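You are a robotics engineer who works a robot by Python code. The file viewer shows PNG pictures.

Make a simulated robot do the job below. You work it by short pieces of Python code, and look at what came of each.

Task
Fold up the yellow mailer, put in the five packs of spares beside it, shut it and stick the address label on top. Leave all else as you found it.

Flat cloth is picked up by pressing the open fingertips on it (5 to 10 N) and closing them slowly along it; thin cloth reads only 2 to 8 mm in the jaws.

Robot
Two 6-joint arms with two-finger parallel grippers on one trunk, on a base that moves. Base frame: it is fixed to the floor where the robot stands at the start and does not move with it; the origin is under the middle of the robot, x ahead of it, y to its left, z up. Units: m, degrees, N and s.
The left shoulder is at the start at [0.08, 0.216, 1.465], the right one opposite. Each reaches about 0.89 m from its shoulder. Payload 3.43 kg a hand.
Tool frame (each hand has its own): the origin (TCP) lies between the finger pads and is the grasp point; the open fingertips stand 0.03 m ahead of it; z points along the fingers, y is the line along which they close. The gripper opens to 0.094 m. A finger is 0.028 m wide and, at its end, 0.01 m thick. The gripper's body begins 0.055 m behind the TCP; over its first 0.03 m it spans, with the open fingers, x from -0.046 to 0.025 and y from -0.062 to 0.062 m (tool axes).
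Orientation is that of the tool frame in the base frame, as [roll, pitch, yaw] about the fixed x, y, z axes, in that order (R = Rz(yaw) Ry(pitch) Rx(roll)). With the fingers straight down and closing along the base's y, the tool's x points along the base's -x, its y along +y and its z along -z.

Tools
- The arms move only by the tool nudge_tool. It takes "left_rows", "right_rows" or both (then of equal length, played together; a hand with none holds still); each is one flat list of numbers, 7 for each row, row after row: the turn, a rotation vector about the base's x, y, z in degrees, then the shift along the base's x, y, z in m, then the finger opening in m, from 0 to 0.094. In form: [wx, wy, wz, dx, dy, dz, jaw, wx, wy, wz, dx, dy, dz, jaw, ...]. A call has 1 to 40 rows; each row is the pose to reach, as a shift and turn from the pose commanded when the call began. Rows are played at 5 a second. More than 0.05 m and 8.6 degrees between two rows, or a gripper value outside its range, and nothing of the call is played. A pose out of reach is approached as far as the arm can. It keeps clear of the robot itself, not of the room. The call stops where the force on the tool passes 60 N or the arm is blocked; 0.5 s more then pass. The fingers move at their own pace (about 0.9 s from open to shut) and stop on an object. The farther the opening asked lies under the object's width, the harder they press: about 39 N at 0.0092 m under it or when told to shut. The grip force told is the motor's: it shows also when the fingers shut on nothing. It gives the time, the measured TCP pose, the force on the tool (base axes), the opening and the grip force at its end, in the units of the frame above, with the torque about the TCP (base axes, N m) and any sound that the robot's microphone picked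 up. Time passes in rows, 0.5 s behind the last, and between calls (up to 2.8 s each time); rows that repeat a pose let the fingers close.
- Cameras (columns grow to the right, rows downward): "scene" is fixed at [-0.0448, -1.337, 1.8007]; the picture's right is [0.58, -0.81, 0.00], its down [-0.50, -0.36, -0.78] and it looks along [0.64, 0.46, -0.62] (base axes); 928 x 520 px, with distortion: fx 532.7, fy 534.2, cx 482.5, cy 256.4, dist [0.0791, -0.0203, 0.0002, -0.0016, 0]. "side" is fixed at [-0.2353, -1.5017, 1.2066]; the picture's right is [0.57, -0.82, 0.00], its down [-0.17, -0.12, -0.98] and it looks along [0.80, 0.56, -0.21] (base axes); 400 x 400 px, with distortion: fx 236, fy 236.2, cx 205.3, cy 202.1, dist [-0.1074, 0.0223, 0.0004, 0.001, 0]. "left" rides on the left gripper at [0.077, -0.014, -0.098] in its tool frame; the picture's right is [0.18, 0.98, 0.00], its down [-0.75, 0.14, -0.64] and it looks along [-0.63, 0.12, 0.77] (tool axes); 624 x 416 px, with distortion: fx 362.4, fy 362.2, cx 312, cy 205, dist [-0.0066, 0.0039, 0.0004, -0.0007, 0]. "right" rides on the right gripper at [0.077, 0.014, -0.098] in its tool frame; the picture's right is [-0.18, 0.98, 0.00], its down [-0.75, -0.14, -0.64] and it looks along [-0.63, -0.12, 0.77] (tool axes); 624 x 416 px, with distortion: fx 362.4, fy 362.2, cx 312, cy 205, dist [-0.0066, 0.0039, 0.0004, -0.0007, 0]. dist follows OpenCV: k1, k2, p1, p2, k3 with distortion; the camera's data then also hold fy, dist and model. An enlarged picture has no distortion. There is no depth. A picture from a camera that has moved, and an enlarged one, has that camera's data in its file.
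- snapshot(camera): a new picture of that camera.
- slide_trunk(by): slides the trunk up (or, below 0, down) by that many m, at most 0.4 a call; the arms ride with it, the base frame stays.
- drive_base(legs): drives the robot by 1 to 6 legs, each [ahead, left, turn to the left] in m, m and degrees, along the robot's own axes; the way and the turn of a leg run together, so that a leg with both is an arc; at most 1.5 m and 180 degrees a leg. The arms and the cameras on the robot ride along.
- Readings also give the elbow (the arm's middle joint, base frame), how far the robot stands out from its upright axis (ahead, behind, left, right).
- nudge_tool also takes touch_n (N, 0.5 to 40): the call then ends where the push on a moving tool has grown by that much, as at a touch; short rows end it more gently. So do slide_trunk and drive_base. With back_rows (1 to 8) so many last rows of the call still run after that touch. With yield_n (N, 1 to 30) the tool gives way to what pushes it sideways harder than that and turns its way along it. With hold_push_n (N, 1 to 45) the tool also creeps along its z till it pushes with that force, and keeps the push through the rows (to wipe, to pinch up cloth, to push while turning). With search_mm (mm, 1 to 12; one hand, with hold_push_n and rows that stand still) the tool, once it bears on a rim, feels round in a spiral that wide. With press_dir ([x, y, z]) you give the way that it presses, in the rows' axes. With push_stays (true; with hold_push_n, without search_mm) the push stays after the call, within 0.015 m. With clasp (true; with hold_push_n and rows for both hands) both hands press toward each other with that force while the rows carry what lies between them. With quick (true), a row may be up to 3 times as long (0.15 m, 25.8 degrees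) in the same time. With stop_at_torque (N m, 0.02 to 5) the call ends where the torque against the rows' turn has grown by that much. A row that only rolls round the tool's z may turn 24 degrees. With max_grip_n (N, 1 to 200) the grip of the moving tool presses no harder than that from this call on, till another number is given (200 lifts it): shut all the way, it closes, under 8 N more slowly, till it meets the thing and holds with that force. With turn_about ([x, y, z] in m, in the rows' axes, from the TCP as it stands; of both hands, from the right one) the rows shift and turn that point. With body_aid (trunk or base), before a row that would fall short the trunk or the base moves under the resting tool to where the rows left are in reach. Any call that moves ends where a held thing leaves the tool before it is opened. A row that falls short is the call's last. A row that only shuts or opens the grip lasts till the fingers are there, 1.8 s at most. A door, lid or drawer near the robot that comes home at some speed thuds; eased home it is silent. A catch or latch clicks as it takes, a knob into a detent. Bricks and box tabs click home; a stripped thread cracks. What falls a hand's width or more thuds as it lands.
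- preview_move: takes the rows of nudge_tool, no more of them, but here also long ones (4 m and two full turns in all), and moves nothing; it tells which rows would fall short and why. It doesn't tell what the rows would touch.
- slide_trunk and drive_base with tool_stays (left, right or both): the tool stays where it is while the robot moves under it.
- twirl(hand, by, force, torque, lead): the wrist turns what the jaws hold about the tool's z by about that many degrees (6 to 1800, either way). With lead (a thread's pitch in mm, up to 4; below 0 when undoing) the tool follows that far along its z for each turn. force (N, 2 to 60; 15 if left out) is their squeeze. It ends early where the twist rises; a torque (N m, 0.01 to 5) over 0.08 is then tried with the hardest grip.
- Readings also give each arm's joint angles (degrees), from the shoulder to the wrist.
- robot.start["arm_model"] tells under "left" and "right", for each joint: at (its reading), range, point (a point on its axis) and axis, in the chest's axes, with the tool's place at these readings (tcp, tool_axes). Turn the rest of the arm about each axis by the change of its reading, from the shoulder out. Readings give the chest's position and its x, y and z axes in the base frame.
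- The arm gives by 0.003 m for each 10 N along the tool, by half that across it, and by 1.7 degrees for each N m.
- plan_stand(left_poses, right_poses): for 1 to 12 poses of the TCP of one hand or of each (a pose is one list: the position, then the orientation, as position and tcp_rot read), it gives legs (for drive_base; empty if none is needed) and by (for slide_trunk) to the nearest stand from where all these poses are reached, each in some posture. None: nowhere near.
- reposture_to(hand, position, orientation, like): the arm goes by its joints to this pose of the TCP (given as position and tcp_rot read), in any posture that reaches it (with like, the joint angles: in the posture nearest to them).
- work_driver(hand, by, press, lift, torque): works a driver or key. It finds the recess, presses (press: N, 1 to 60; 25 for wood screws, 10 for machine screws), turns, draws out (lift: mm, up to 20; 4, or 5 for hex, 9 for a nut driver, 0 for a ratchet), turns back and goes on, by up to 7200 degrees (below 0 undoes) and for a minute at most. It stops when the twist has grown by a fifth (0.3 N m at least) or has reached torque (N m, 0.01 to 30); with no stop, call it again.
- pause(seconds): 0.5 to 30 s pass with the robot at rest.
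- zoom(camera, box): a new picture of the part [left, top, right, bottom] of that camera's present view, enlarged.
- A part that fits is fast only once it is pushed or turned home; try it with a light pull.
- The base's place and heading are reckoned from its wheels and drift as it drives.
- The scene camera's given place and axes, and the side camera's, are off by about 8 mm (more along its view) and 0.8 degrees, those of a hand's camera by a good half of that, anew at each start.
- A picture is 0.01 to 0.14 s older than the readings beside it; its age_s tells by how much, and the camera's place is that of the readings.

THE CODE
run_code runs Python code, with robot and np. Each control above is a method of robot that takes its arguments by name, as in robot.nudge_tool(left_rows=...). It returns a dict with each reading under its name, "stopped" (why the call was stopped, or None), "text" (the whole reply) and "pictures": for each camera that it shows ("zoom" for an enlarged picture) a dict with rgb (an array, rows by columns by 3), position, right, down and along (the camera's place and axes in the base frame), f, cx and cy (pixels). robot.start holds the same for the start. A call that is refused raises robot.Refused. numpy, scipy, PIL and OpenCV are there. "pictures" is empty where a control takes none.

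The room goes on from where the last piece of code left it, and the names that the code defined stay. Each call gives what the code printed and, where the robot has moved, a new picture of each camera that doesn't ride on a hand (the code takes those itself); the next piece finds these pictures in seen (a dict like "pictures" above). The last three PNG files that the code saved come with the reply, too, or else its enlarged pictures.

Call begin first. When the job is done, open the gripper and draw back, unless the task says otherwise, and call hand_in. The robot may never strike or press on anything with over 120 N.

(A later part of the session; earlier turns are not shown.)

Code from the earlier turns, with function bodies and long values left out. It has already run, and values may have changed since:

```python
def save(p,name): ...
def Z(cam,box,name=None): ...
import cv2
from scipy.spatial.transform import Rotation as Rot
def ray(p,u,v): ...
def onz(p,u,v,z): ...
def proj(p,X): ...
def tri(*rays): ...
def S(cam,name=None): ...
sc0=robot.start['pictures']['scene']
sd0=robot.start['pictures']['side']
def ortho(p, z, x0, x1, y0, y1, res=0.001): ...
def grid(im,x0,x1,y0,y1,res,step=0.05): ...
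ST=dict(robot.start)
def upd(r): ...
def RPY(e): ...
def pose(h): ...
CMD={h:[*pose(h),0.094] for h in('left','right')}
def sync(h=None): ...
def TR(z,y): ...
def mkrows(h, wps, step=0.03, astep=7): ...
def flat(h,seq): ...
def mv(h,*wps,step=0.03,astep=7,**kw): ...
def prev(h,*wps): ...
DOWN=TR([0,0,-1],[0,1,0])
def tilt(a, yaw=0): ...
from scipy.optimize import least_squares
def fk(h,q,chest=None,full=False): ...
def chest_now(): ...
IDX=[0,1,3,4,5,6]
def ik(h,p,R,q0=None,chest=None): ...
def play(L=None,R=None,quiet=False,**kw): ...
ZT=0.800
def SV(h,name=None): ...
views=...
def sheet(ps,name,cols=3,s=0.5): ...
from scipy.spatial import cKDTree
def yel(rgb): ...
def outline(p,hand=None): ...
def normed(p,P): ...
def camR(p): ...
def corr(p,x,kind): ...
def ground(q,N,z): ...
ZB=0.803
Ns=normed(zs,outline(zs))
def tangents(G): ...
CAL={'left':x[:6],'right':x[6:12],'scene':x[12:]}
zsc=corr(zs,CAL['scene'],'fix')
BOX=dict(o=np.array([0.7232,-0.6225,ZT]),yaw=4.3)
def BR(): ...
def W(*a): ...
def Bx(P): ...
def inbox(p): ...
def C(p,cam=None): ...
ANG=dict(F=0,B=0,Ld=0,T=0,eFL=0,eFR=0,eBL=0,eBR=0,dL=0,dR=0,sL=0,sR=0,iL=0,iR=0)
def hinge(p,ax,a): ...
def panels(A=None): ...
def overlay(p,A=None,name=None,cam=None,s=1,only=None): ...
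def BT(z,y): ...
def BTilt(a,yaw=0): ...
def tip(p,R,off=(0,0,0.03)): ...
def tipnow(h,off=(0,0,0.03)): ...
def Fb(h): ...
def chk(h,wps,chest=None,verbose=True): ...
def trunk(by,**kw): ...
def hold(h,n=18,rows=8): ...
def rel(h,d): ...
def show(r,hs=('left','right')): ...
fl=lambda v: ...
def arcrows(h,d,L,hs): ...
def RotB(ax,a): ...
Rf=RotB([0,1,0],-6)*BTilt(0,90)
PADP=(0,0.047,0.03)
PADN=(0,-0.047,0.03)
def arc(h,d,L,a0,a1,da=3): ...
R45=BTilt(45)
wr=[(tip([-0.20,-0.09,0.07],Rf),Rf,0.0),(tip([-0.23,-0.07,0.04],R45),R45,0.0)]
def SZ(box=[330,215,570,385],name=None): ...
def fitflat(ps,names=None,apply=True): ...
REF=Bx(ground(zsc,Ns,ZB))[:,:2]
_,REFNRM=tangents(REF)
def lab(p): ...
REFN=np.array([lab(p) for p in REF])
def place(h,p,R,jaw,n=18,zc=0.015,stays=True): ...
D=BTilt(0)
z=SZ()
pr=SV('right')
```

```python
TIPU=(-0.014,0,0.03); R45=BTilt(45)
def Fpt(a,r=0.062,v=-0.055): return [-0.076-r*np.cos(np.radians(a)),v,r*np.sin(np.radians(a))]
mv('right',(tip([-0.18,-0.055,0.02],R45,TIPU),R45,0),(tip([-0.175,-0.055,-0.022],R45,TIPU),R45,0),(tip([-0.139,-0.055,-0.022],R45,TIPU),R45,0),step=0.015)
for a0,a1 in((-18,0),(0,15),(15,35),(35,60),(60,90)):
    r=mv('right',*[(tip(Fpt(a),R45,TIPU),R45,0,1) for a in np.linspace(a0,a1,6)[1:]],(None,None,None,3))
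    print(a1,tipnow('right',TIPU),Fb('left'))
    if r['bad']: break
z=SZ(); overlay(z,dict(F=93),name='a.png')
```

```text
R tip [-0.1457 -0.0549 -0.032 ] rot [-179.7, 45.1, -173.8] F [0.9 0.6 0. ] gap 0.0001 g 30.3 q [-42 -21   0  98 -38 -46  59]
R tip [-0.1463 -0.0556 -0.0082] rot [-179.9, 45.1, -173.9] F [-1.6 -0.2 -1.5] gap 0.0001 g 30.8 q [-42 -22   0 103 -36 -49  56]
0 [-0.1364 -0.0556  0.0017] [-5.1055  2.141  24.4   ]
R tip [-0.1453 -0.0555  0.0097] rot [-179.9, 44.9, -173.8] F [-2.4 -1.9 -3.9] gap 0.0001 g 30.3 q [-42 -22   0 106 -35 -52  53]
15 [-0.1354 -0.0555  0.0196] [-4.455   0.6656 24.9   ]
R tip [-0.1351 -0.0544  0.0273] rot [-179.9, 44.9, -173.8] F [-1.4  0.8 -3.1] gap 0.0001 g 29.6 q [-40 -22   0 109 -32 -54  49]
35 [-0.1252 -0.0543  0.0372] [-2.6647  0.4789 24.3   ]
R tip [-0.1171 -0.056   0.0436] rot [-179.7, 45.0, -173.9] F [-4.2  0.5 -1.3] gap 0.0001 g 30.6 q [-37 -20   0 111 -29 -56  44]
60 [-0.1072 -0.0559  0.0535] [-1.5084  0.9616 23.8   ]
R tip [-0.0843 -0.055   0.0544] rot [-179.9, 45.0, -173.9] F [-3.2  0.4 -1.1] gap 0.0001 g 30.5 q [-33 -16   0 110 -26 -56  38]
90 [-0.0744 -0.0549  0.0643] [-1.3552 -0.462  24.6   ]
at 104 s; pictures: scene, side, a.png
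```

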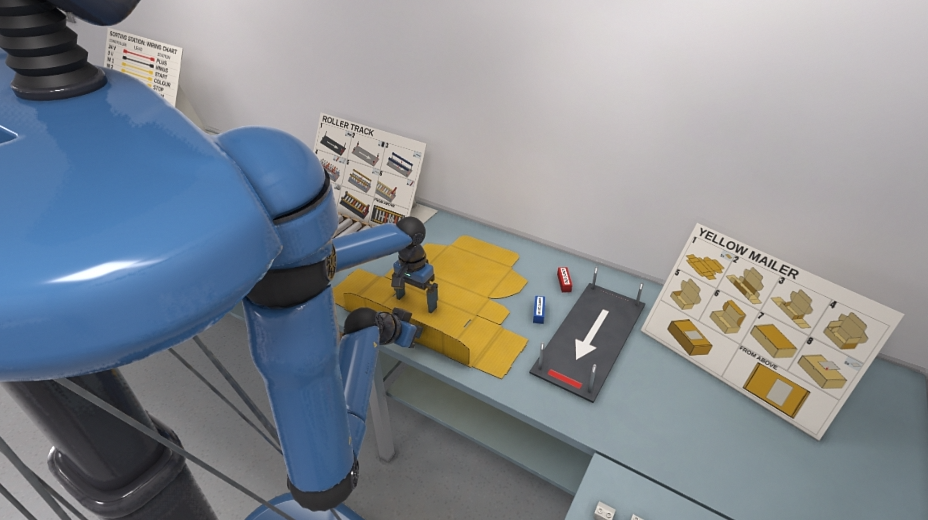

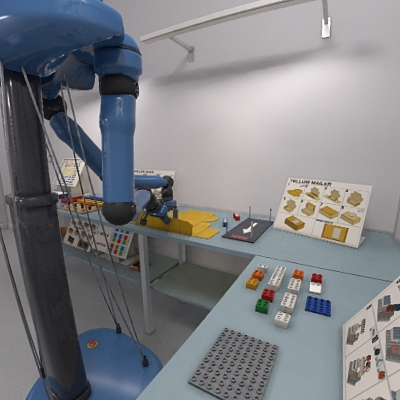

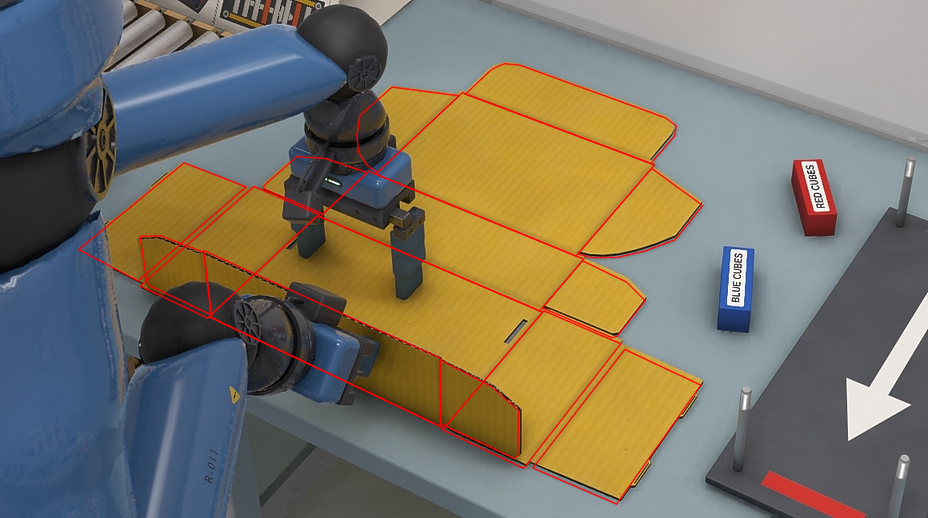

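```python
r=mv('right',*[(tip(Fpt(a),R45,TIPU),R45,0,1) for a in np.linspace(90,30,7)[1:]],(None,None,None,3))
def ymask(p):
    y=yel(p['rgb']); f=p['rgb'].astype(float); return (y>0.45*f[...,0])&(f[...,0]>45)
z=SZ(); fitflat([z],['B','R','base']); overlay(z,dict(F=65),name='a.png'); save(z,'b.png')
```

```text
R tip [-0.1369 -0.0561  0.0201] rot [-179.7, 45.1, -173.8] F [0.5 0.  0. ] gap 0.0001 g 30.4 q [-40 -22   0 108 -33 -53  50]
fit [ 0.0014 -0.0007] 0.5473297839725311 1154 2399 0.18575536844622964
{'o': array([ 0.6901, -0.6264,  0.8   ]), 'yaw': np.float64(6.49964488470804)}
at 106 s; pictures: scene, side, a.png, b.png
```

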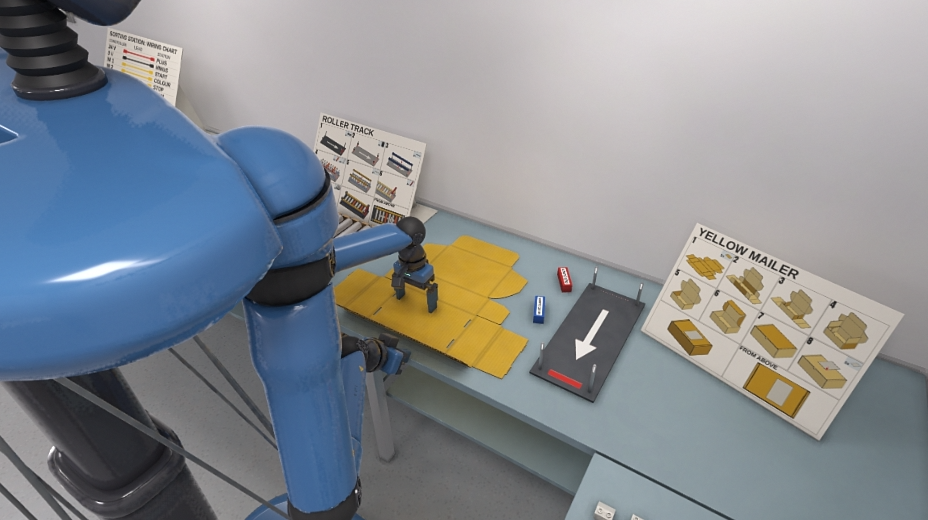

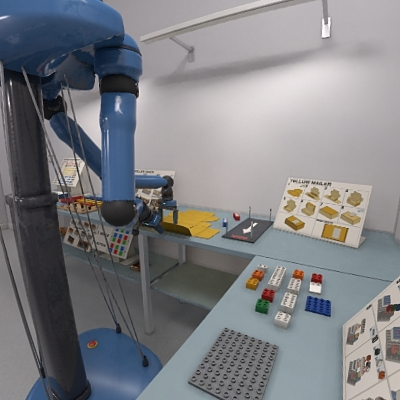

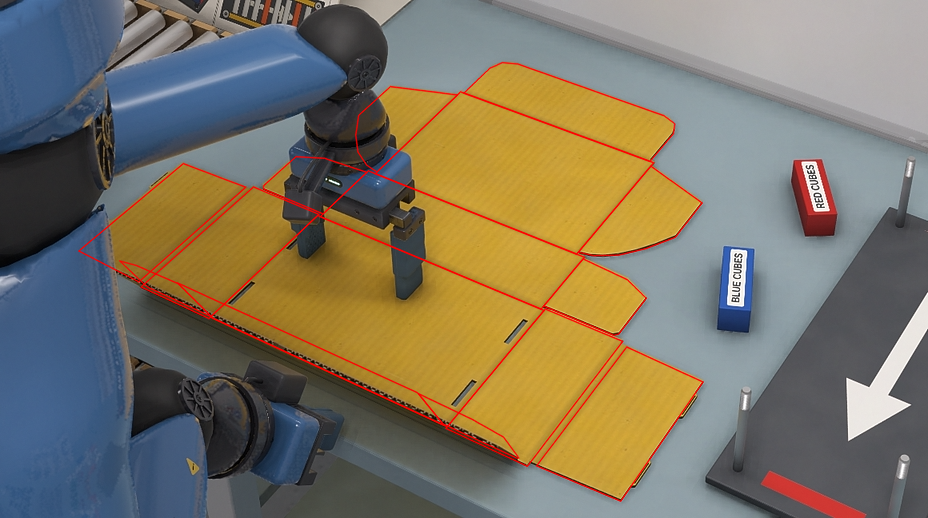

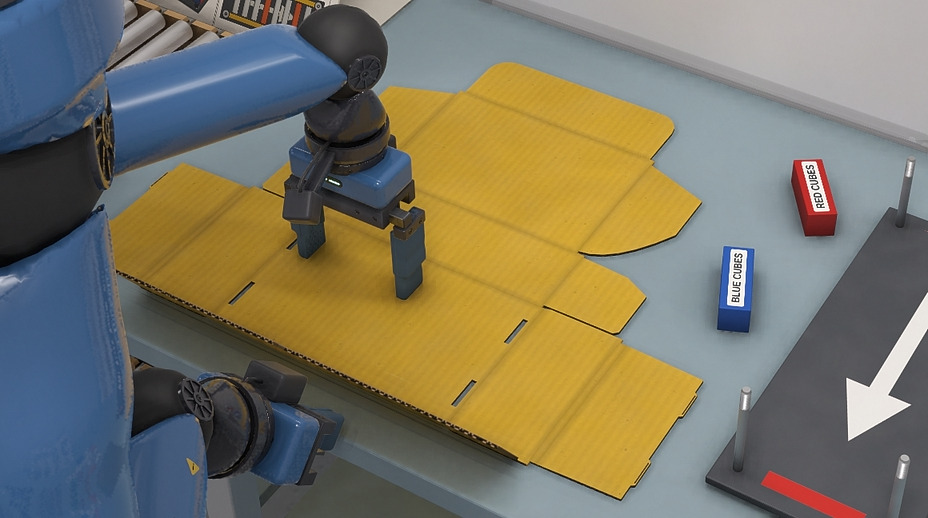

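```python
def fitang(obs,free,pose_free=False,apply=True):
    # obs: (view,panel,i or (i,j),(u,v))
    cs=[inbox(C(o[0])) for o in obs]
    def res(x):
        P=panels(dict(zip(free,x))); out=[]
        for q,(p,n,i,uv) in zip(cs,obs):
            X=P[n]
            if pose_free: X=Rot.from_euler('z',x[-1],degrees=True).apply(X)+[x[-3]/1000,x[-2]/1000,0]
            if isinstance(i,int): out+=list(proj(q,X[i])[0]-uv)
            else:
                o,d=ray(q,*uv); a,b=X[i[0]],X[i[1]]; nn=np.cross(b-a,d); nn/=np.linalg.norm(nn)
                out.append((a-o)@nn/np.linalg.norm((a+b)/2-o)*q['f'])
        return np.array(out)
    x0=[ANG[k] for k in free]+([0,0,0] if pose_free else [])
    s=least_squares(res,np.array(x0,float),diff_step=None,x_scale=1.0)
    print({k:round(float(a),1) for k,a in zip(free,s.x)},s.x[len(free):],'res',s.fun.round(1))
    if apply:
        ANG.update(zip(free,map(float,s.x)))
        if pose_free: BOX['o']=W(s.x[-3]/1000,s.x[-2]/1000,0); BOX['yaw']+=s.x[-1]
ANG['F']=55; fitang([(z,'F',(1,2),(400,402)),(z,'F',(1,2),(250,331))],['F'])
def pushF(a,a0=40,back=60):
    r=mv('right',*[(tip(Fpt(x),R45,TIPU),R45,0,1) for x in np.linspace(a0,a,12)[1:]],(None,None,None,3))
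    z1=SZ()
    r=mv('right',*[(tip(Fpt(x),R45,TIPU),R45,0,1) for x in np.linspace(a,back,8)[1:]],(None,None,None,3),quiet=True)
    return z1,SZ()
z1,z=pushF(119); fitflat([z],['B','R','base'])
overlay(z1,dict(F=122),name='a.png'); overlay(z,dict(F=85),name='b.png')
```

```text
{'F': 56.3} [] res [-0.7  0.7]
R tip [-0.0545 -0.0552  0.0449] rot [-179.8, 44.9, -173.8] F [-4.4  1.3 -0.3] gap 0.0001 g 30.2 q [-30 -11   0 104 -24 -54  34]
fit [ 0.0001 -0.    ] 0.00568358848413909 1094 3175 0.22637443779931207
{'o': array([ 0.6901, -0.6265,  0.8   ]), 'yaw': np.float64(6.505328473192179)}
at 111 s; pictures: scene, side, a.png, b.png
```

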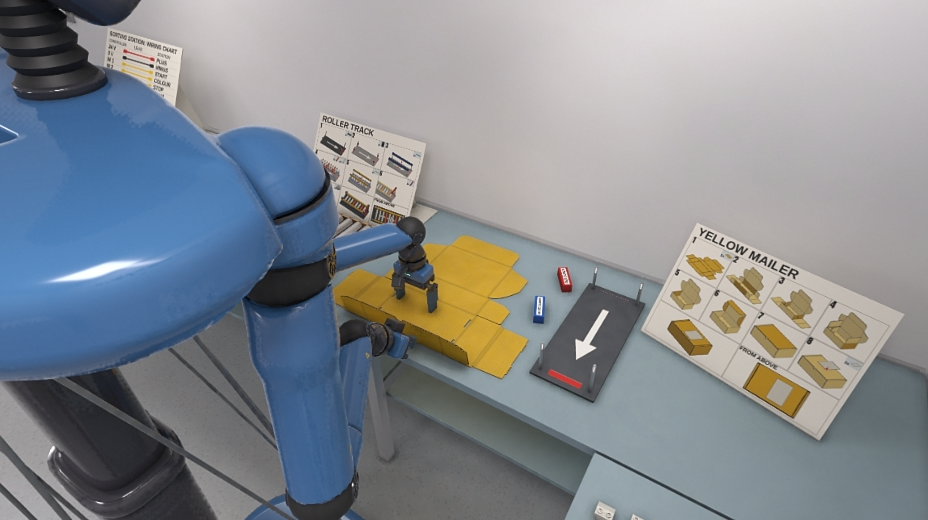

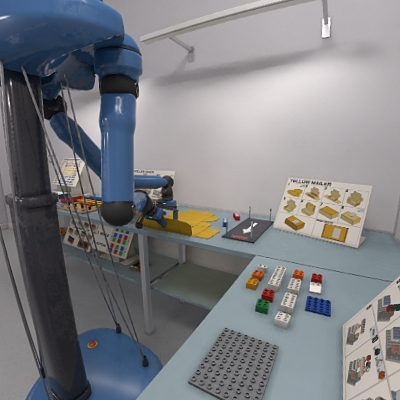

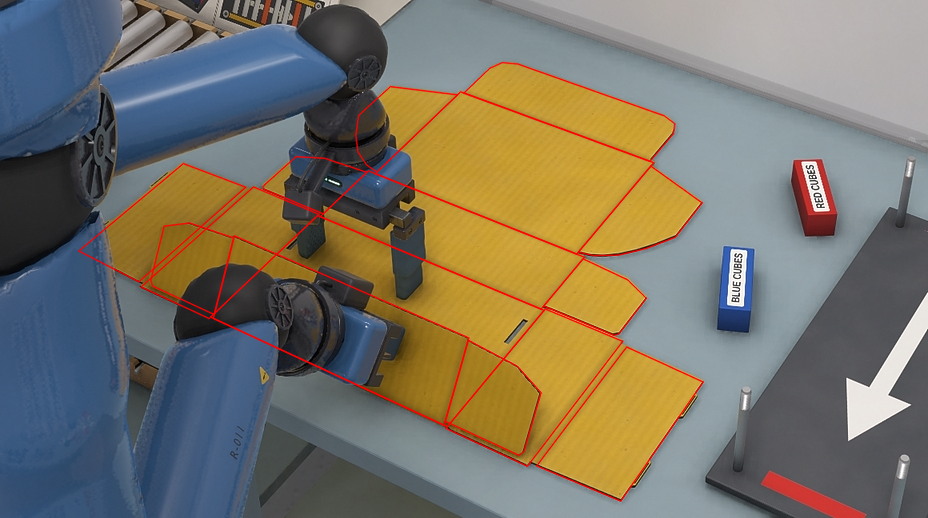

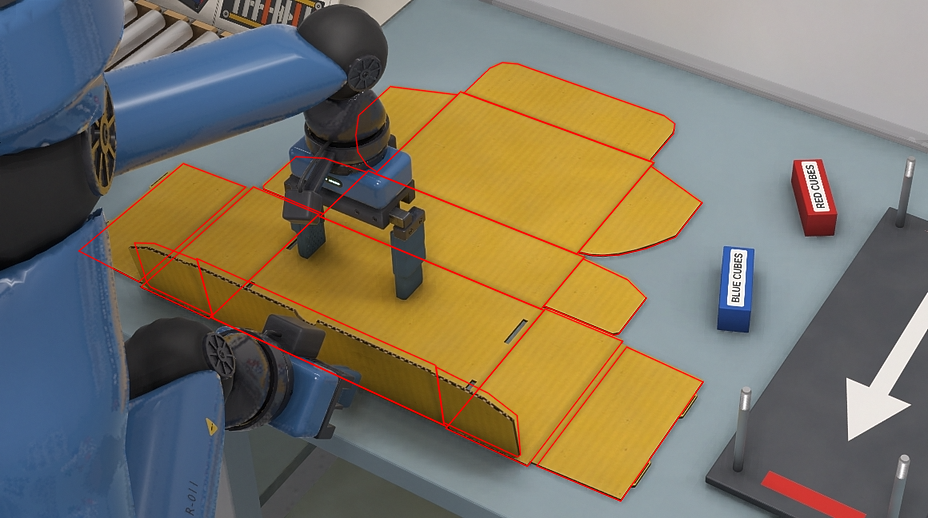

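```python
def scan(p,key,edges,rng,A=None,apply=True,top=1):
    q=inbox(C(p)); g=cv2.GaussianBlur(p['rgb'][...,0].astype(np.float32),(0,0),1.0); g=g/(cv2.medianBlur(p['rgb'][...,0].copy(),15).astype(np.float32)+10); sc=[]
    for a in rng:
        P=panels({**(A or {}),key:a}); X=np.vstack([np.linspace(P[n][i],P[n][j],60) for n,i,j in edges]); uv=proj(q,X).astype(np.float32)
        sc.append(cv2.remap(g,uv[None,:,0],uv[None,:,1],cv2.INTER_LINEAR,borderValue=1.0).mean())
    k=int(np.argmin(sc)); print(key,rng[k],'score %.2f median %.2f'%(sc[k],np.median(sc)))
    if apply: ANG[key]=float(rng[k])
    return rng[k]
scan(z,'F',[('F',1,2)],np.arange(60,110,0.5))
z1,z=pushF(128,60,65); fitflat([z],['B','R','base'])
scan(z,'F',[('F',1,2)],np.arange(60,110,0.5))
overlay(z1,dict(F=131),name='a.png'); overlay(z,name='b.png')
```

```text
F 79.5 score 0.73 median 0.94
R tip [-0.0482 -0.0542  0.0412] rot [-179.8, 45.0, -173.9] F [-4.7  0.4  0.3] gap 0.0001 g 30.1 q [-29 -10   0 102 -23 -53  34]
fit [0.0001 0.    ] -0.0010224788403165252 1061 3191 0.23084161422037622
{'o': array([ 0.6902, -0.6264,  0.8   ]), 'yaw': np.float64(6.504305994351863)}
F 87.5 score 0.73 median 0.92
at 116 s; pictures: scene, side, a.png, b.png
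```

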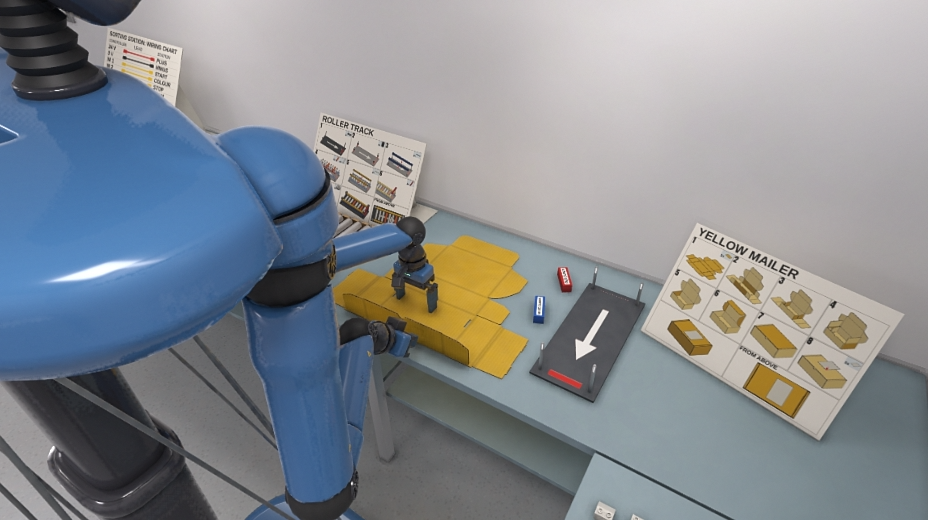

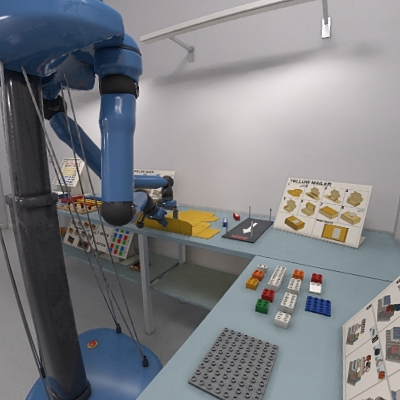

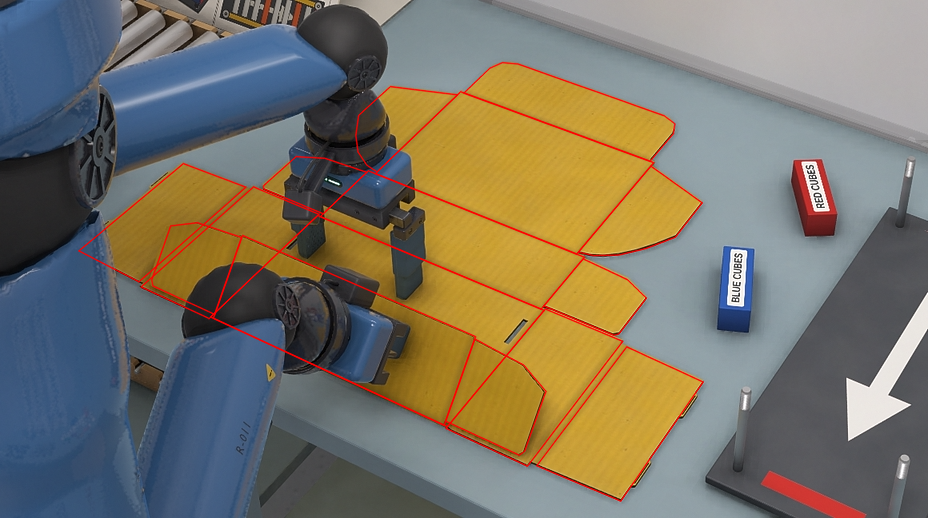

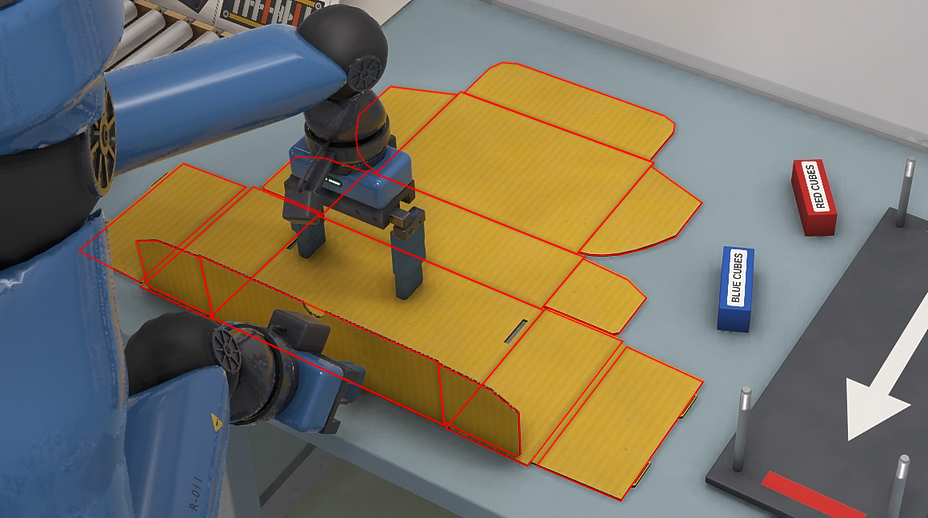

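```python
sc0c=corr(sc0,CAL['scene'],'fix')
print('leg foot',onz(sc0c,386,459,0.0),onz(sc0c,378,455,0.0))
z=SZ([500,250,660,410],'a.png'); zc=C(z)
z2=SZ([380,100,480,260],'b.png')
print(ST['stands out'],ST['robot x, y, heading'])
sheet([views[3],views[5],views[9],views[11]],'c.png',2,1.0)
```

```text
leg foot [ 0.6445 -0.4282  0.    ] [ 0.6384 -0.3935  0.    ]
[0.626, 0.389, 0.338, 0.344] [0.1502, -0.6491, 3.9]
at 116 s; pictures: a.png, b.png, c.png
```

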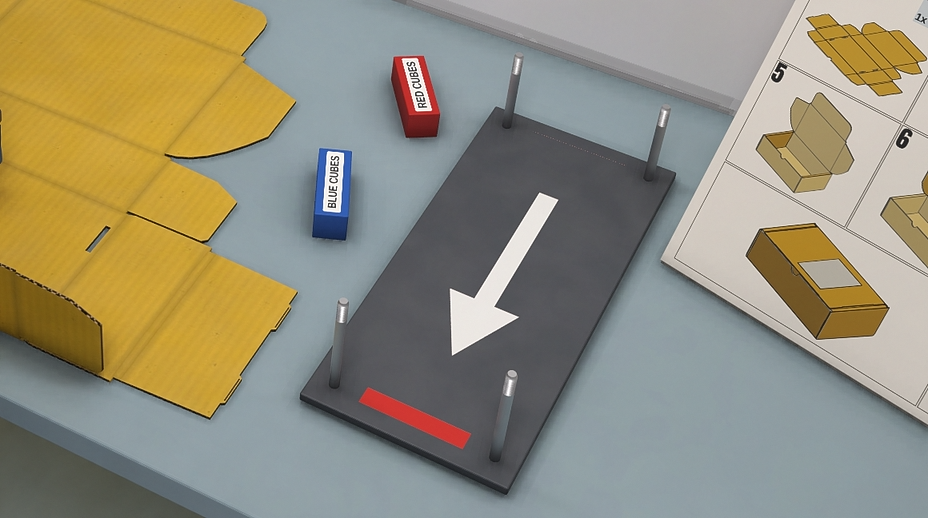

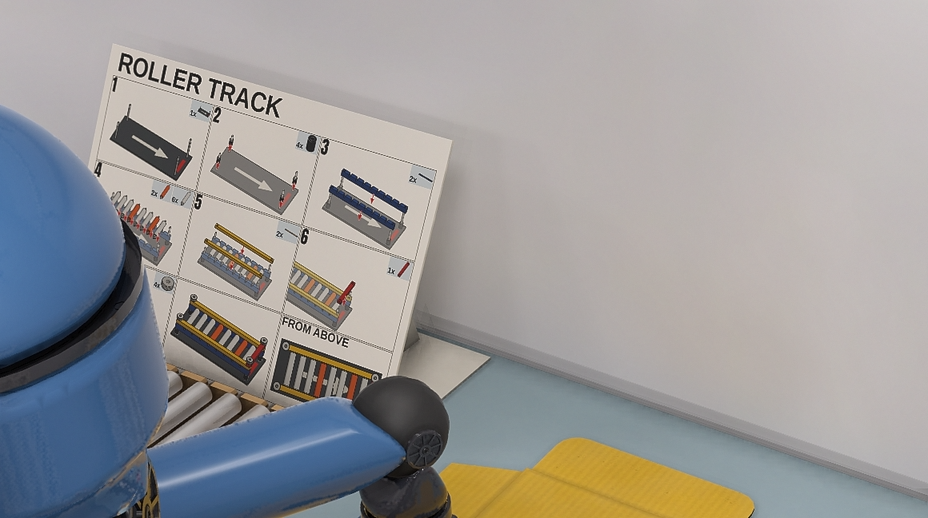

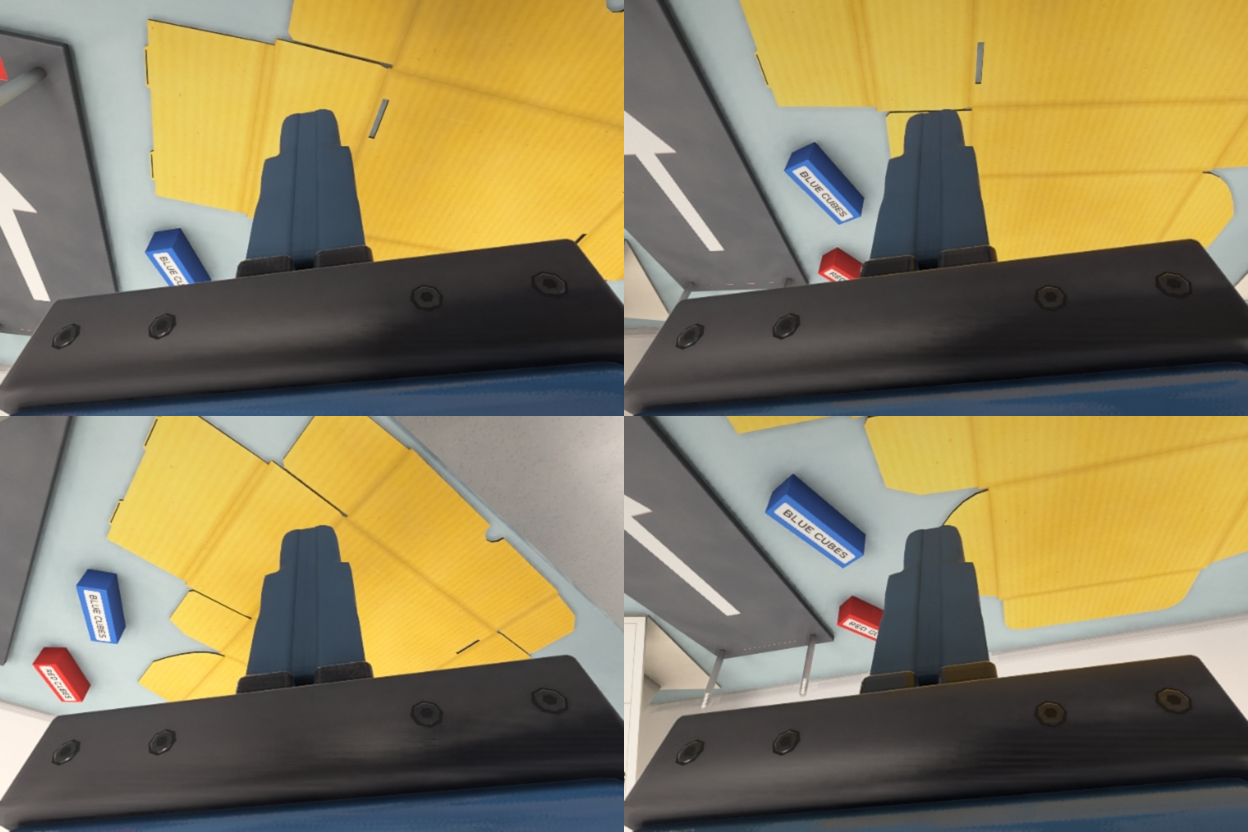

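```python
def vert(p,foot,top,z0):
    f=onz(p,*foot,z0); o,d=ray(p,*top); t=((f-o)[:2]@d[:2])/(d[:2]@d[:2]); return f,(o+t*d)[2]
posts=[vert(zc,a,b,0.81) for a,b in(((335,386),(343,301)),((497,459),(512,374)),((507,127),(518,58)),((649,179),(666,107)))]
for f,h in posts: print(f,Bx(f),h)
plate=[onz(zc,*a,0.81) for a in((301,394),(506,486),(675,172),(497,107))]; print(Bx(plate))
def box_from(p,foot,top,tops):
    f,h=vert(p,foot,top,ZT); T=np.array([onz(p,*a,h) for a in tops]); print('h',h-ZT,'c',T.mean(0),'sides',np.linalg.norm(T-np.roll(T,1,0),axis=1),Bx(T).round(3).tolist()); return T
blue=box_from(zc,(311,237),(313,213),[(313,213),(349,215),(352,150),(319,149)])
red=box_from(zc,(406,137),(408,115),[(408,115),(440,114),(423,56),(393,57)])
# card
z2c=C(z2); print(Bx(onz(sc0c,403,239,ZT)),Bx(onz(sc0c,438,210,ZT)))
print(tri(ray(z2c,452,140),ray(sd0,175,171)))
```

```text
[ 0.7246 -0.9683  0.81  ] [-0.0045 -0.3435  0.01  ] 0.9001349591151383
[ 0.7373 -1.0929  0.81  ] [-0.006  -0.4688  0.01  ] 0.8995507049422771
[ 1.0527 -0.9371  0.81  ] [ 0.3251 -0.3498  0.01  ] 0.8861899983135882
[ 1.0659 -1.0607  0.81  ] [ 0.3241 -0.474   0.01  ] 0.8886047444768671
[[-0.0236 -0.3255  0.01  ]
 [-0.0243 -0.4824  0.01  ]
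 [ 0.3433 -0.4901  0.01  ]
 [ 0.3451 -0.333   0.01  ]]
h 0.02690130475248076 c [ 0.8908 -0.8622  0.8269] sides [0.0754 0.0284 0.0762 0.0272] [[0.131, -0.259, 0.027], [0.144, -0.284, 0.027], [0.214, -0.254, 0.027], [0.201, -0.23, 0.027]]
h 0.0249674456802087 c [ 1.0378 -0.8549  0.825 ] sides [0.077  0.0274 0.0771 0.0267] [[0.28, -0.276, 0.025], [0.295, -0.299, 0.025], [0.359, -0.256, 0.025], [0.344, -0.234, 0.025]]
[0.254  0.2524 0.    ] [0.4466 0.2496 0.    ]
(array([ 1.0374, -0.3489,  1.0781]), [np.float64(0.00650536205767115), np.float64(0.006505362057671294)])
at 116 s; pictures: none, as the robot has not moved
```

```python
def samp_poly(X,step=0.006):
    X=np.array(X,float); o=X[0]; e1=X[1]-X[0]; e1/=np.linalg.norm(e1); n=np.cross(X[1]-X[0],X[-1]-X[0]); n/=np.linalg.norm(n); e2=np.cross(n,e1)
    Q=np.c_[(X-o)@e1,(X-o)@e2]; lo,hi=Q.min(0),Q.max(0)
    g=np.stack(np.meshgrid(np.arange(lo[0],hi[0],step),np.arange(lo[1],hi[1],step)),-1).reshape(-1,2)
    E=np.roll(Q,-1,0)-Q; cr=E[None,:,0]*(g[:,None,1]-Q[None,:,1])-E[None,:,1]*(g[:,None,0]-Q[None,:,0])
    ins=(cr>=0).all(1)|(cr<=0).all(1); P=o+g[ins,:1]*e1+g[ins,1:]*e2
    Ed=np.vstack([np.linspace(X[i],X[(i+1)%len(X)],max(2,int(np.linalg.norm(X[i]-X[(i+1)%len(X)])/0.003))) for i in range(len(X))])
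    return np.vstack([P,Ed])
OBS={}
OBS['posts']=np.vstack([np.linspace([f[0],f[1],0.81],[f[0],f[1],0.905],25)+d for f,h in posts for d in([.005,0,0],[-.005,0,0],[0,.005,0],[0,-.005,0])])
OBS['plate']=samp_poly(np.array(plate)+[0,0,0.002],0.01)
def packpts(T,h=0.032): return np.vstack([samp_poly(np.c_[T[:,:2],np.full(4,ZT+z)]) for z in(0.01,0.02,h)])
OBS['blue']=packpts(blue); OBS['red']=packpts(red)
OBS['black']=packpts(np.array([[0.61,-0.29,0],[0.685,-0.295,0],[0.69,-0.25,0],[0.615,-0.245,0]]),0.035)
OBS['tray']=samp_poly([[0.765,-0.33,0.835],[0.89,-0.315,0.835],[0.87,0.04,0.835],[0.735,0.02,0.835]],0.01)
OBS['card']=np.vstack([samp_poly([[0.915,-0.347,0.8],[1.04,-0.335,1.09],[1.01,0.07,1.09],[0.885,0.06,0.8]],0.015)])
def parts(gap,h):
    g=gap/2; s=-0.014 if h=='left' else 0.014
    return {'f+':([-.014,g,.005],[.014,g+.010,.03]),'f-':([-.014,-g-.010,.005],[.014,-g,.03]),
            'F+':([-.015,g,-.055],[.015,g+.019,.005]),'F-':([-.015,-g-.019,-.055],[.015,-g,.005]),
            'body':([-.046,-.062,-.085],[.025,.062,-.055]),'body2':([-.046,-.056,-.118],[.03,.056,-.085]),
            'car':([-.016,-g-.028,-.075],[.016,g+.028,-.05]),
            'cam':([.058,s-.022,-.135],[.108,s+.022,-.085]),'brk':([.03,s-.015,-.15],[.08,s+.015,-.11])}
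def dbox(P,lo,hi):
    c=(np.array(lo)+hi)/2; e=(np.array(hi)-lo)/2; q=np.abs(P-c)-e
    return np.linalg.norm(np.maximum(q,0),axis=1)+np.minimum(q.max(1),0)
def dseg(P,a,b):
    t=np.clip((P-a)@(b-a)/((b-a)@(b-a)),0,1); return np.linalg.norm(P-a-t[:,None]*(b-a),axis=1)
def handpts(h,p,R,gap):
    o=[]
    for n,(lo,hi) in parts(gap,h).items():
        g=np.stack(np.meshgrid(*[np.linspace(a,b,max(2,int((b-a)/0.012)+1)) for a,b in zip(lo,hi)]),-1).reshape(-1,3); o.append(g)
    th=np.linspace(0,6.28,16); o.append(np.array([[0.043*np.cos(t),0.043*np.sin(t),z] for t in th for z in np.arange(-0.25,-0.11,0.02)]))
    return p+R.apply(np.vstack(o))
def clear(h,p,R,gap,A=None,other=None,q=None,chest=None,thr=0.012,skip=(),flatok=True):
    obs=dict(OBS)
    for n,X in panels(A).items():
        if X[:,2].max()>0.004: obs[n]=W(samp_poly(X))
    if other is not None: obs['OTHER']=handpts(*other)
    out=[]
    wr=p-R.apply([0,0,0.205]); caps={'wrist':(p-R.apply([0,0,0.15]),wr,0.045)}
    if q is not None:
        pts=fk(h,q,chest,True)[2]; caps['fore']=(pts[5],pts[4],0.047); caps['elb']=(pts[4],pts[3],0.055)
    for n,P in obs.items():
        if n in skip: continue
        L=R.inv().apply(P-p); ds={k:dbox(L,*v).min() for k,v in parts(gap,h).items()}
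        ds.update({k:dseg(P,a,b).min()-r for k,(a,b,r) in caps.items()})
        fing=min(ds[k] for k in('f+','f-','F+','F-')); rest=min((v,k) for k,v in ds.items() if k[0] not in'fF' or k=='fore')
        if fing<thr*0.5: out.append('%s/fing %.0f'%(n,fing*1000))
        if rest[0]<thr: out.append('%s/%s %.0f'%(n,rest[1],rest[0]*1000))
    for k,(lo,hi) in parts(gap,h).items():
        if k[0] in 'f': continue
        zz=(p+R.apply(np.array(np.meshgrid(*zip(lo,hi))).reshape(3,-1).T))[:,2].min()-ZT
        if zz<thr*(0.3 if k[0]=='F' else 1): out.append('table/%s %.0f'%(k,zz*1000))
    for k,(a,b,r) in caps.items():
        if min(a[2],b[2])-r-ZT<thr: out.append('table/%s %.0f'%(k,(min(a[2],b[2])-r-ZT)*1000))
    return out
def test(h,seq,chest=None,other=None,q0=None,**kw):
    # seq: (pos,R,gap,A)
    q=np.array(ST[h+'_joint angles'] if q0 is None else q0,float)
    for s in seq:
        q,e=ik(h,s[0],s[1],q,chest)
        print(Bx(s[0]+s[1].apply([0,0,0.03])).round(3),'q',q[IDX].round().astype(int),'' if e<1e-3 else 'FAIL %.3f'%e,clear(h,s[0],s[1],s[2],s[3] if len(s)>3 else None,other,q,chest,**kw))
    return q
cp,cR=chest_now()
def sph(az,el): return np.array([np.cos(np.radians(el))*np.cos(np.radians(az)),np.cos(np.radians(el))*np.sin(np.radians(az)),-np.sin(np.radians(el))])
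def AE(az,el,roll=0):
    # fingers toward azimuth az (0=+u, 90=+v), el below level; roll 0: camera below/behind, 180: camera on top
    return BR()*Rot.from_euler('z',az,degrees=True)*Rot.from_euler('y',-(90-el),degrees=True)*DOWN*Rot.from_euler('z',roll,degrees=True)
for dx,dz in((0,-0.1),(0.07,-0.1)):
    ch=(cp+cR[:,0]*dx+[0,0,dz],cR); print(dx,dz)
    R1=RotB([1,0,0],6)*BTilt(0); R2=RotB([1,0,0],6)*BTilt(15)
    test('right',[(tip([0.24,-0.178,0.001],R,PADN),R,0.094) for R in(R1,R2)],ch,q0=[0,40,0,50,0,-90,0])
    for roll in (180,-180,90,-90):
        test('right',[(tip([0.2,-0.12,0.014],AE(60,30,roll)),AE(60,30,roll),0),(tip([0.10,-0.105,0.065],AE(90,25,roll)),AE(90,25,roll),0)],ch,q0=[20,30,0,70,-60 ,-70,roll*0.6])
```

```text
0 -0.1
[ 0.24  -0.131  0.006] q [ -5  63  12   6 -65   1] FAIL 0.057 []
[ 0.24  -0.131  0.006] q [ -5  62  12   6 -56   1] FAIL 0.018 []
[ 0.2   -0.12   0.014] q [  8  52  12  68 -62  75] FAIL 0.004 ['blue/body -10']
[ 0.1   -0.105  0.065] q [ 11  60   2  62 -90  59] FAIL 0.002 []
[ 0.2   -0.12   0.014] q [   8   52   12 -112   62 -105] FAIL 0.004 ['blue/body -10']
[ 0.1   -0.105  0.065] q [  11   60    2 -118   90 -121] FAIL 0.002 []
[ 0.2   -0.12   0.014] q [  8  52  12  68 -62 -15] FAIL 0.004 ['blue/body -7', 'table/body 3']
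[ 0.1   -0.105  0.065] q [ 11  60   2  62 -90 -31] FAIL 0.002 []
[ 0.2   -0.12   0.014] q [   7   39   42   56  -65 -172] FAIL 0.027 ['blue/body2 -4', 'table/body 3']
[ 0.1   -0.105  0.065] q [   9   34   59   60  -97 -172] FAIL 0.053 []
0.07 -0.1
[ 0.24  -0.131  0.006] q [ -5  62  12   6 -73   1] FAIL 0.008 []
[ 0.24  -0.131  0.006] q [ -6  41  53   5 -79   3]  []
[ 0.2   -0.12   0.014] q [ 10  28  57  60 -73  95]  ['blue/body -10']
[ 0.1   -0.105  0.065] q [  12   28   63   64 -104   85]  []
[ 0.2   -0.12   0.014] q [  10   28   57 -120   73  -85]  ['blue/body -10']
[ 0.1   -0.105  0.065] q [  12   28   63 -116  104  -95]  []
[ 0.2   -0.12   0.014] q [ 10  28  57  60 -73   5]  ['blue/body -7', 'table/body 3']
[ 0.1   -0.105  0.065] q [  12   28   63   64 -104   -5]  []
[ 0.2   -0.12   0.014] q [   9   27   60   58  -73 -172] FAIL 0.006 ['blue/body2 -4', 'table/body 3']
[ 0.1   -0.105  0.065] q [  11   25   73   63 -104 -172] FAIL 0.034 []
at 116 s; pictures: none, as the robot has not moved
```

```python
R30=BTilt(30)
mv('right',(tip([-0.14,-0.08,0.07],R45),R45,0),(tip([-0.12,-0.16,0.16],R45),R45,0),quiet=True)
mv('left',(rel('left',[0,0,0.03]),None,None),(tip([0.06,0.10,0.15],BTilt(12)),BTilt(12),0),quiet=True)
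mv('right',(tip([0.06,-0.16,0.15],BTilt(12)),BTilt(12),0),quiet=True)
r=upd(robot.drive_base(legs=[[0.08,0,0]])); sync(); show(r); print(r['robot x, y, heading'],r['stands out'])
upd(robot.pause(seconds=0.5))
pl=SV('left'); pr=SV('right'); z=SZ()
def recal(hv,z,names):
    o0,y0=BOX['o'].copy(),BOX['yaw']
    fitflat([z],names); o1,y1=BOX['o'].copy(),BOX['yaw']
    fitflat(hv,names); o2,y2=BOX['o'].copy(),BOX['yaw']
    shiftworld(o1,y1,o2,y2)
def shiftworld(o1,y1,o2,y2):
    Rz=Rot.from_euler('z',y2-y1,degrees=True); T=lambda P:o2+Rz.apply(np.array(P)-o1)
    x=CAL['scene']; pos=sc0['position']+x[:3]
    CAL['scene']=np.r_[T(pos)-sc0['position'],(Rz*Rot.from_rotvec(x[3:])).as_rotvec()]
    for k in OBS: OBS[k]=T(OBS[k])
    print('world shift',o2-o1,y2-y1)
recal([pl,pr],z,['B','R','L','base'])
overlay(pl,name='a.png',s=1.5); overlay(pr,name='b.png',s=1.5)
```

```text
L tip [0.1403 0.096  0.1371] rot [180.0, 11.5, -173.5] F [ 1.1 -0.6 -0.2] gap 0.0003 g 27.4 q [ -15   24    0   90   -4 -102   17]
R tip [ 0.1458 -0.1657  0.1493] rot [-179.8, 11.8, -173.3] F [-0.9 -1.  -0.2] gap 0.0001 g 30.3 q [  -5   24    0   90   -1 -103    2]
[0.2274, -0.6436, 3.8] [0.644, 0.366, 0.338, 0.344]
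fit [-0.0004  0.0001] -0.026323325218609864 1046 2677 0.2283137571190854
{'o': array([ 0.6898, -0.6263,  0.8   ]), 'yaw': np.float64(6.477982669133253)}
fit [0.0011 0.0003] -0.18822387178378433 912 963 0.5960488755703413
{'o': array([ 0.6908, -0.626 ,  0.8   ]), 'yaw': np.float64(6.289758797349468)}
world shift [0.0011 0.0004 0.    ] -0.18822387178378452
at 125 s; pictures: scene, side, a.png, b.png
```

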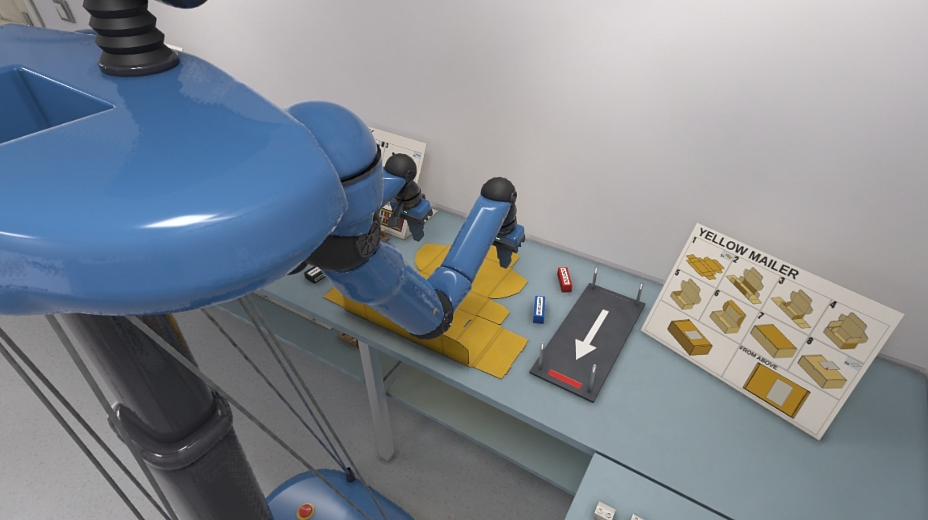

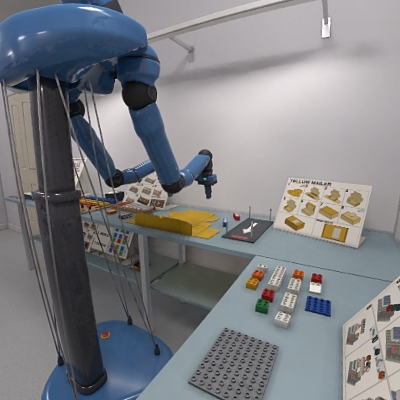

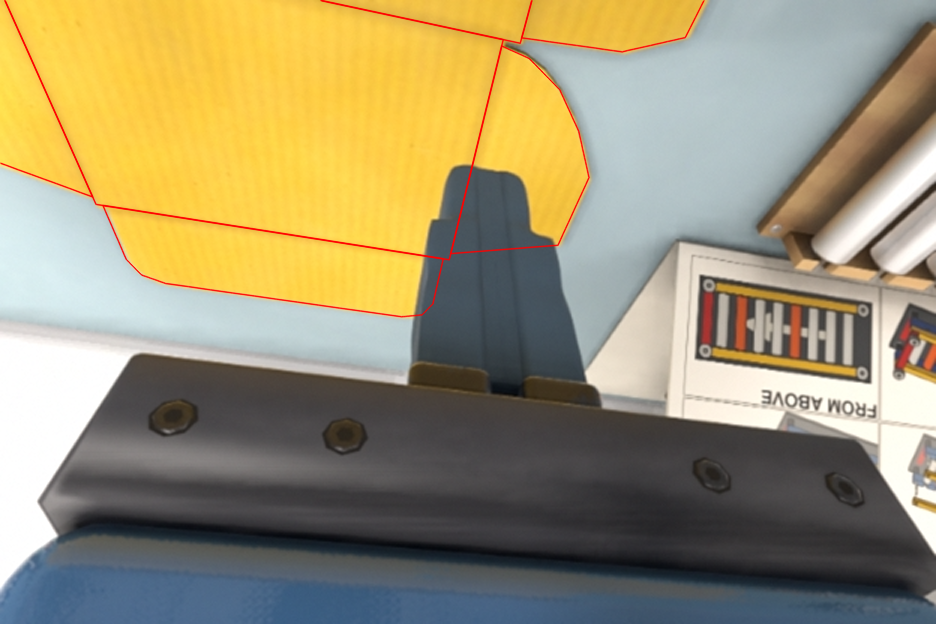

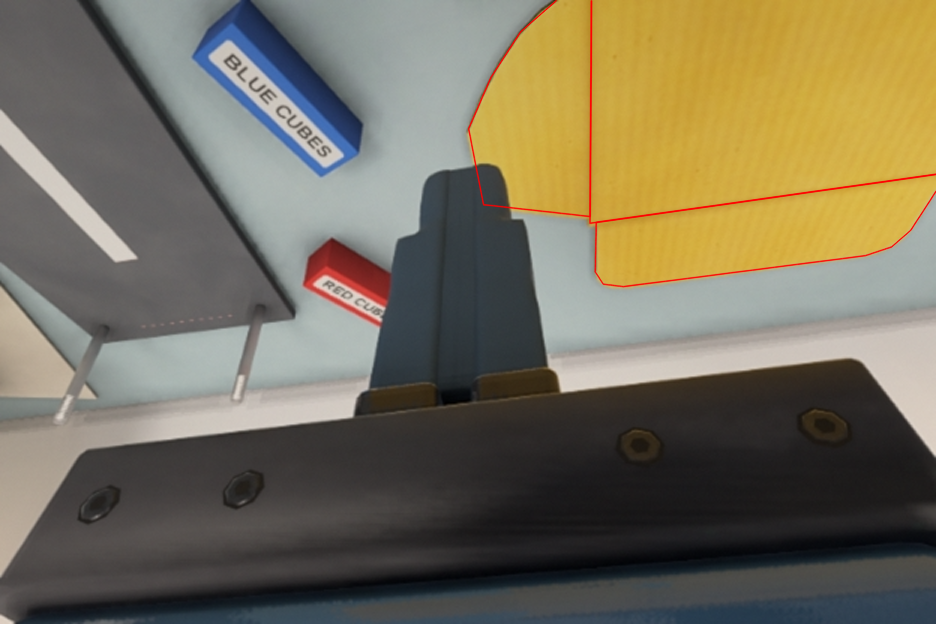

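```python
cp,cR=chest_now()
for dz in(-0.08,-0.12,-0.16):
    ch=(cp+[0,0,dz],cR); print(dz)
    test('right',[(tip([0.235,-0.178,0.001],R,PADN),R,0.094) for R in[RotB([1,0,0],4)*BTilt(a) for a in(0,4,8)]],ch,q0=[0,40,0,50,0,-90,0])
    test('left',[(tip([0.21,0.04,0.003],R),R,0.094) for R in[BTilt(a) for a in(0,5,10)]]+[(tip([-0.028,-0.01,z],R),R,0.094) for z,R in((0.003,BTilt(15)),(0.1,BTilt(30)))],ch,q0=[0,40,0,50,0,-90,0])
```

```text
-0.08
[ 0.235 -0.131  0.004] q [ -6  60  12   4 -72   2] FAIL 0.002 []
[ 0.235 -0.131  0.004] q [ -6  50  34   4 -80   3]  []
[ 0.235 -0.131  0.004] q [ -7  44  44   3 -80   4]  []
[0.21  0.04  0.003] q [-17  52  31   0 -82  19]  []
[0.21  0.04  0.003] q [-17  45  44  -2 -84  20]  []
[0.21  0.04  0.003] q [-18  40  53  -4 -83  21]  []
[-0.028 -0.01   0.003] q [-39   5 105 -10 -98  39]  ['F/body 5']
[-0.028 -0.01   0.1  ] q [ -45    3  121  -22 -102   39]  []
-0.12
[ 0.235 -0.131  0.004] q [ -6  53  34   4 -88   3]  []
[ 0.235 -0.131  0.004] q [ -6  48  45   4 -89   4]  []
[ 0.235 -0.131  0.004] q [ -7  44  53   3 -88   4]  []
[0.21  0.04  0.003] q [-17  49  43   0 -92  19]  []
[0.21  0.04  0.003] q [-17  44  53  -2 -92  20]  []
[0.21  0.04  0.003] q [-18  39  60  -4 -90  20]  []
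[-0.028 -0.01   0.003] q [ -39    7  110  -10 -105   38]  ['F/body 5']
[-0.028 -0.01   0.1  ] q [ -45    7  125  -23 -109   36]  []
-0.16
[ 0.235 -0.131  0.004] q [ -6  52  44   4 -96   4]  []
[ 0.235 -0.131  0.004] q [ -6  48  52   4 -96   4]  []
[ 0.235 -0.131  0.004] q [ -7  44  59   3 -95   5]  []
[0.21  0.04  0.003] q [-17  49  51   0 -99  19]  []
[0.21  0.04  0.003] q [-17  44  59  -2 -98  20]  []
[0.21  0.04  0.003] q [-18  40  66  -4 -97  20]  []
[-0.028 -0.01   0.003] q [ -39    9  115  -11 -112   37]  ['F/body 5']
[-0.028 -0.01   0.1  ] q [ -46   10  129  -25 -115   33] FAIL 0.004 []
at 125 s; pictures: none, as the robot has not moved
```

```python
Rl=BTilt(3); Rr=RotB([1,0,0],4)*BTilt(1); G=0.08; PN=(0,-G/2,0.03)
play(L=mkrows('left',[(tip([0.17,0.07,0.19],BTilt(15)),BTilt(15),0.094)]),R=mkrows('right',[(tip([0.2,-0.15,0.19],BTilt(15)),BTilt(15),G)]),quiet=True)
trunk(-0.12)
play(L=mkrows('left',[(tip([0.21,0.046,0.02],Rl),Rl,0.094)]),R=mkrows('right',[(tip([0.236,-0.182,0.02],Rr,PN),Rr,G)]))
place('left',[0.21,0.046],Rl,0.094,n=30)
z=SZ(); fitflat([z],['B','R','L','base'])
mv('right',(tip([0.236,-0.181,0.008],Rr,PN),Rr,G),quiet=True)
r=mv('right',(rel('right',[0,0,-0.012]),None,None),step=0.0015,touch_n=2); print(tipnow('right',PN))
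pr=SV('right'); overlay(pr,name='a.png',s=1.5)
```

```text
chest [0.228, -0.6449, 1.2757]
L tip [0.2116 0.0473 0.0163] rot [-180.0, 3.0, -174.0] F [-1.   0.8  0. ] gap 0.0937 g 0.0 q [-16  46   0  52  -1 -94  19]
R tip [ 0.2355 -0.1404  0.0223] rot [176.2, 1.0, -173.8] F [ 0.1 -0.   0.4] gap 0.0797 g 0.0 q [ -6  52   0  41   4 -92   3]
L tip [0.2111 0.0458 0.005 ] rot [-180.0, 3.0, -174.0] F [ 1.1 -0.  -0.9] gap 0.0937 g 0.1 q [-16  45   0  50  -1 -92  19]
  > stopped in row 2 (left hand): touch
L tip [0.2112 0.0458 0.0045] rot [180.0, 3.0, -174.0] F [-5.4  4.6 29.7] gap 0.0937 g 0.1 q [-16  47   0  47  -1 -91  19]
fit [ 0.0003 -0.0002] 0.00911900412012755 792 1956 0.379004754768353
{'o': array([ 0.6911, -0.6261,  0.8   ]), 'yaw': np.float64(6.298877801469596)}
R tip [ 0.2334 -0.1404  0.0033] rot [176.3, 1.2, -173.8] F [-0.   0.9  1.3] gap 0.0796 g 0.1 q [ -6  53   0  34   4 -86   3]
  > stopped in row 5 (right hand): touch
[ 0.2334 -0.1803  0.0007]
at 137 s; pictures: scene, side, a.png
```

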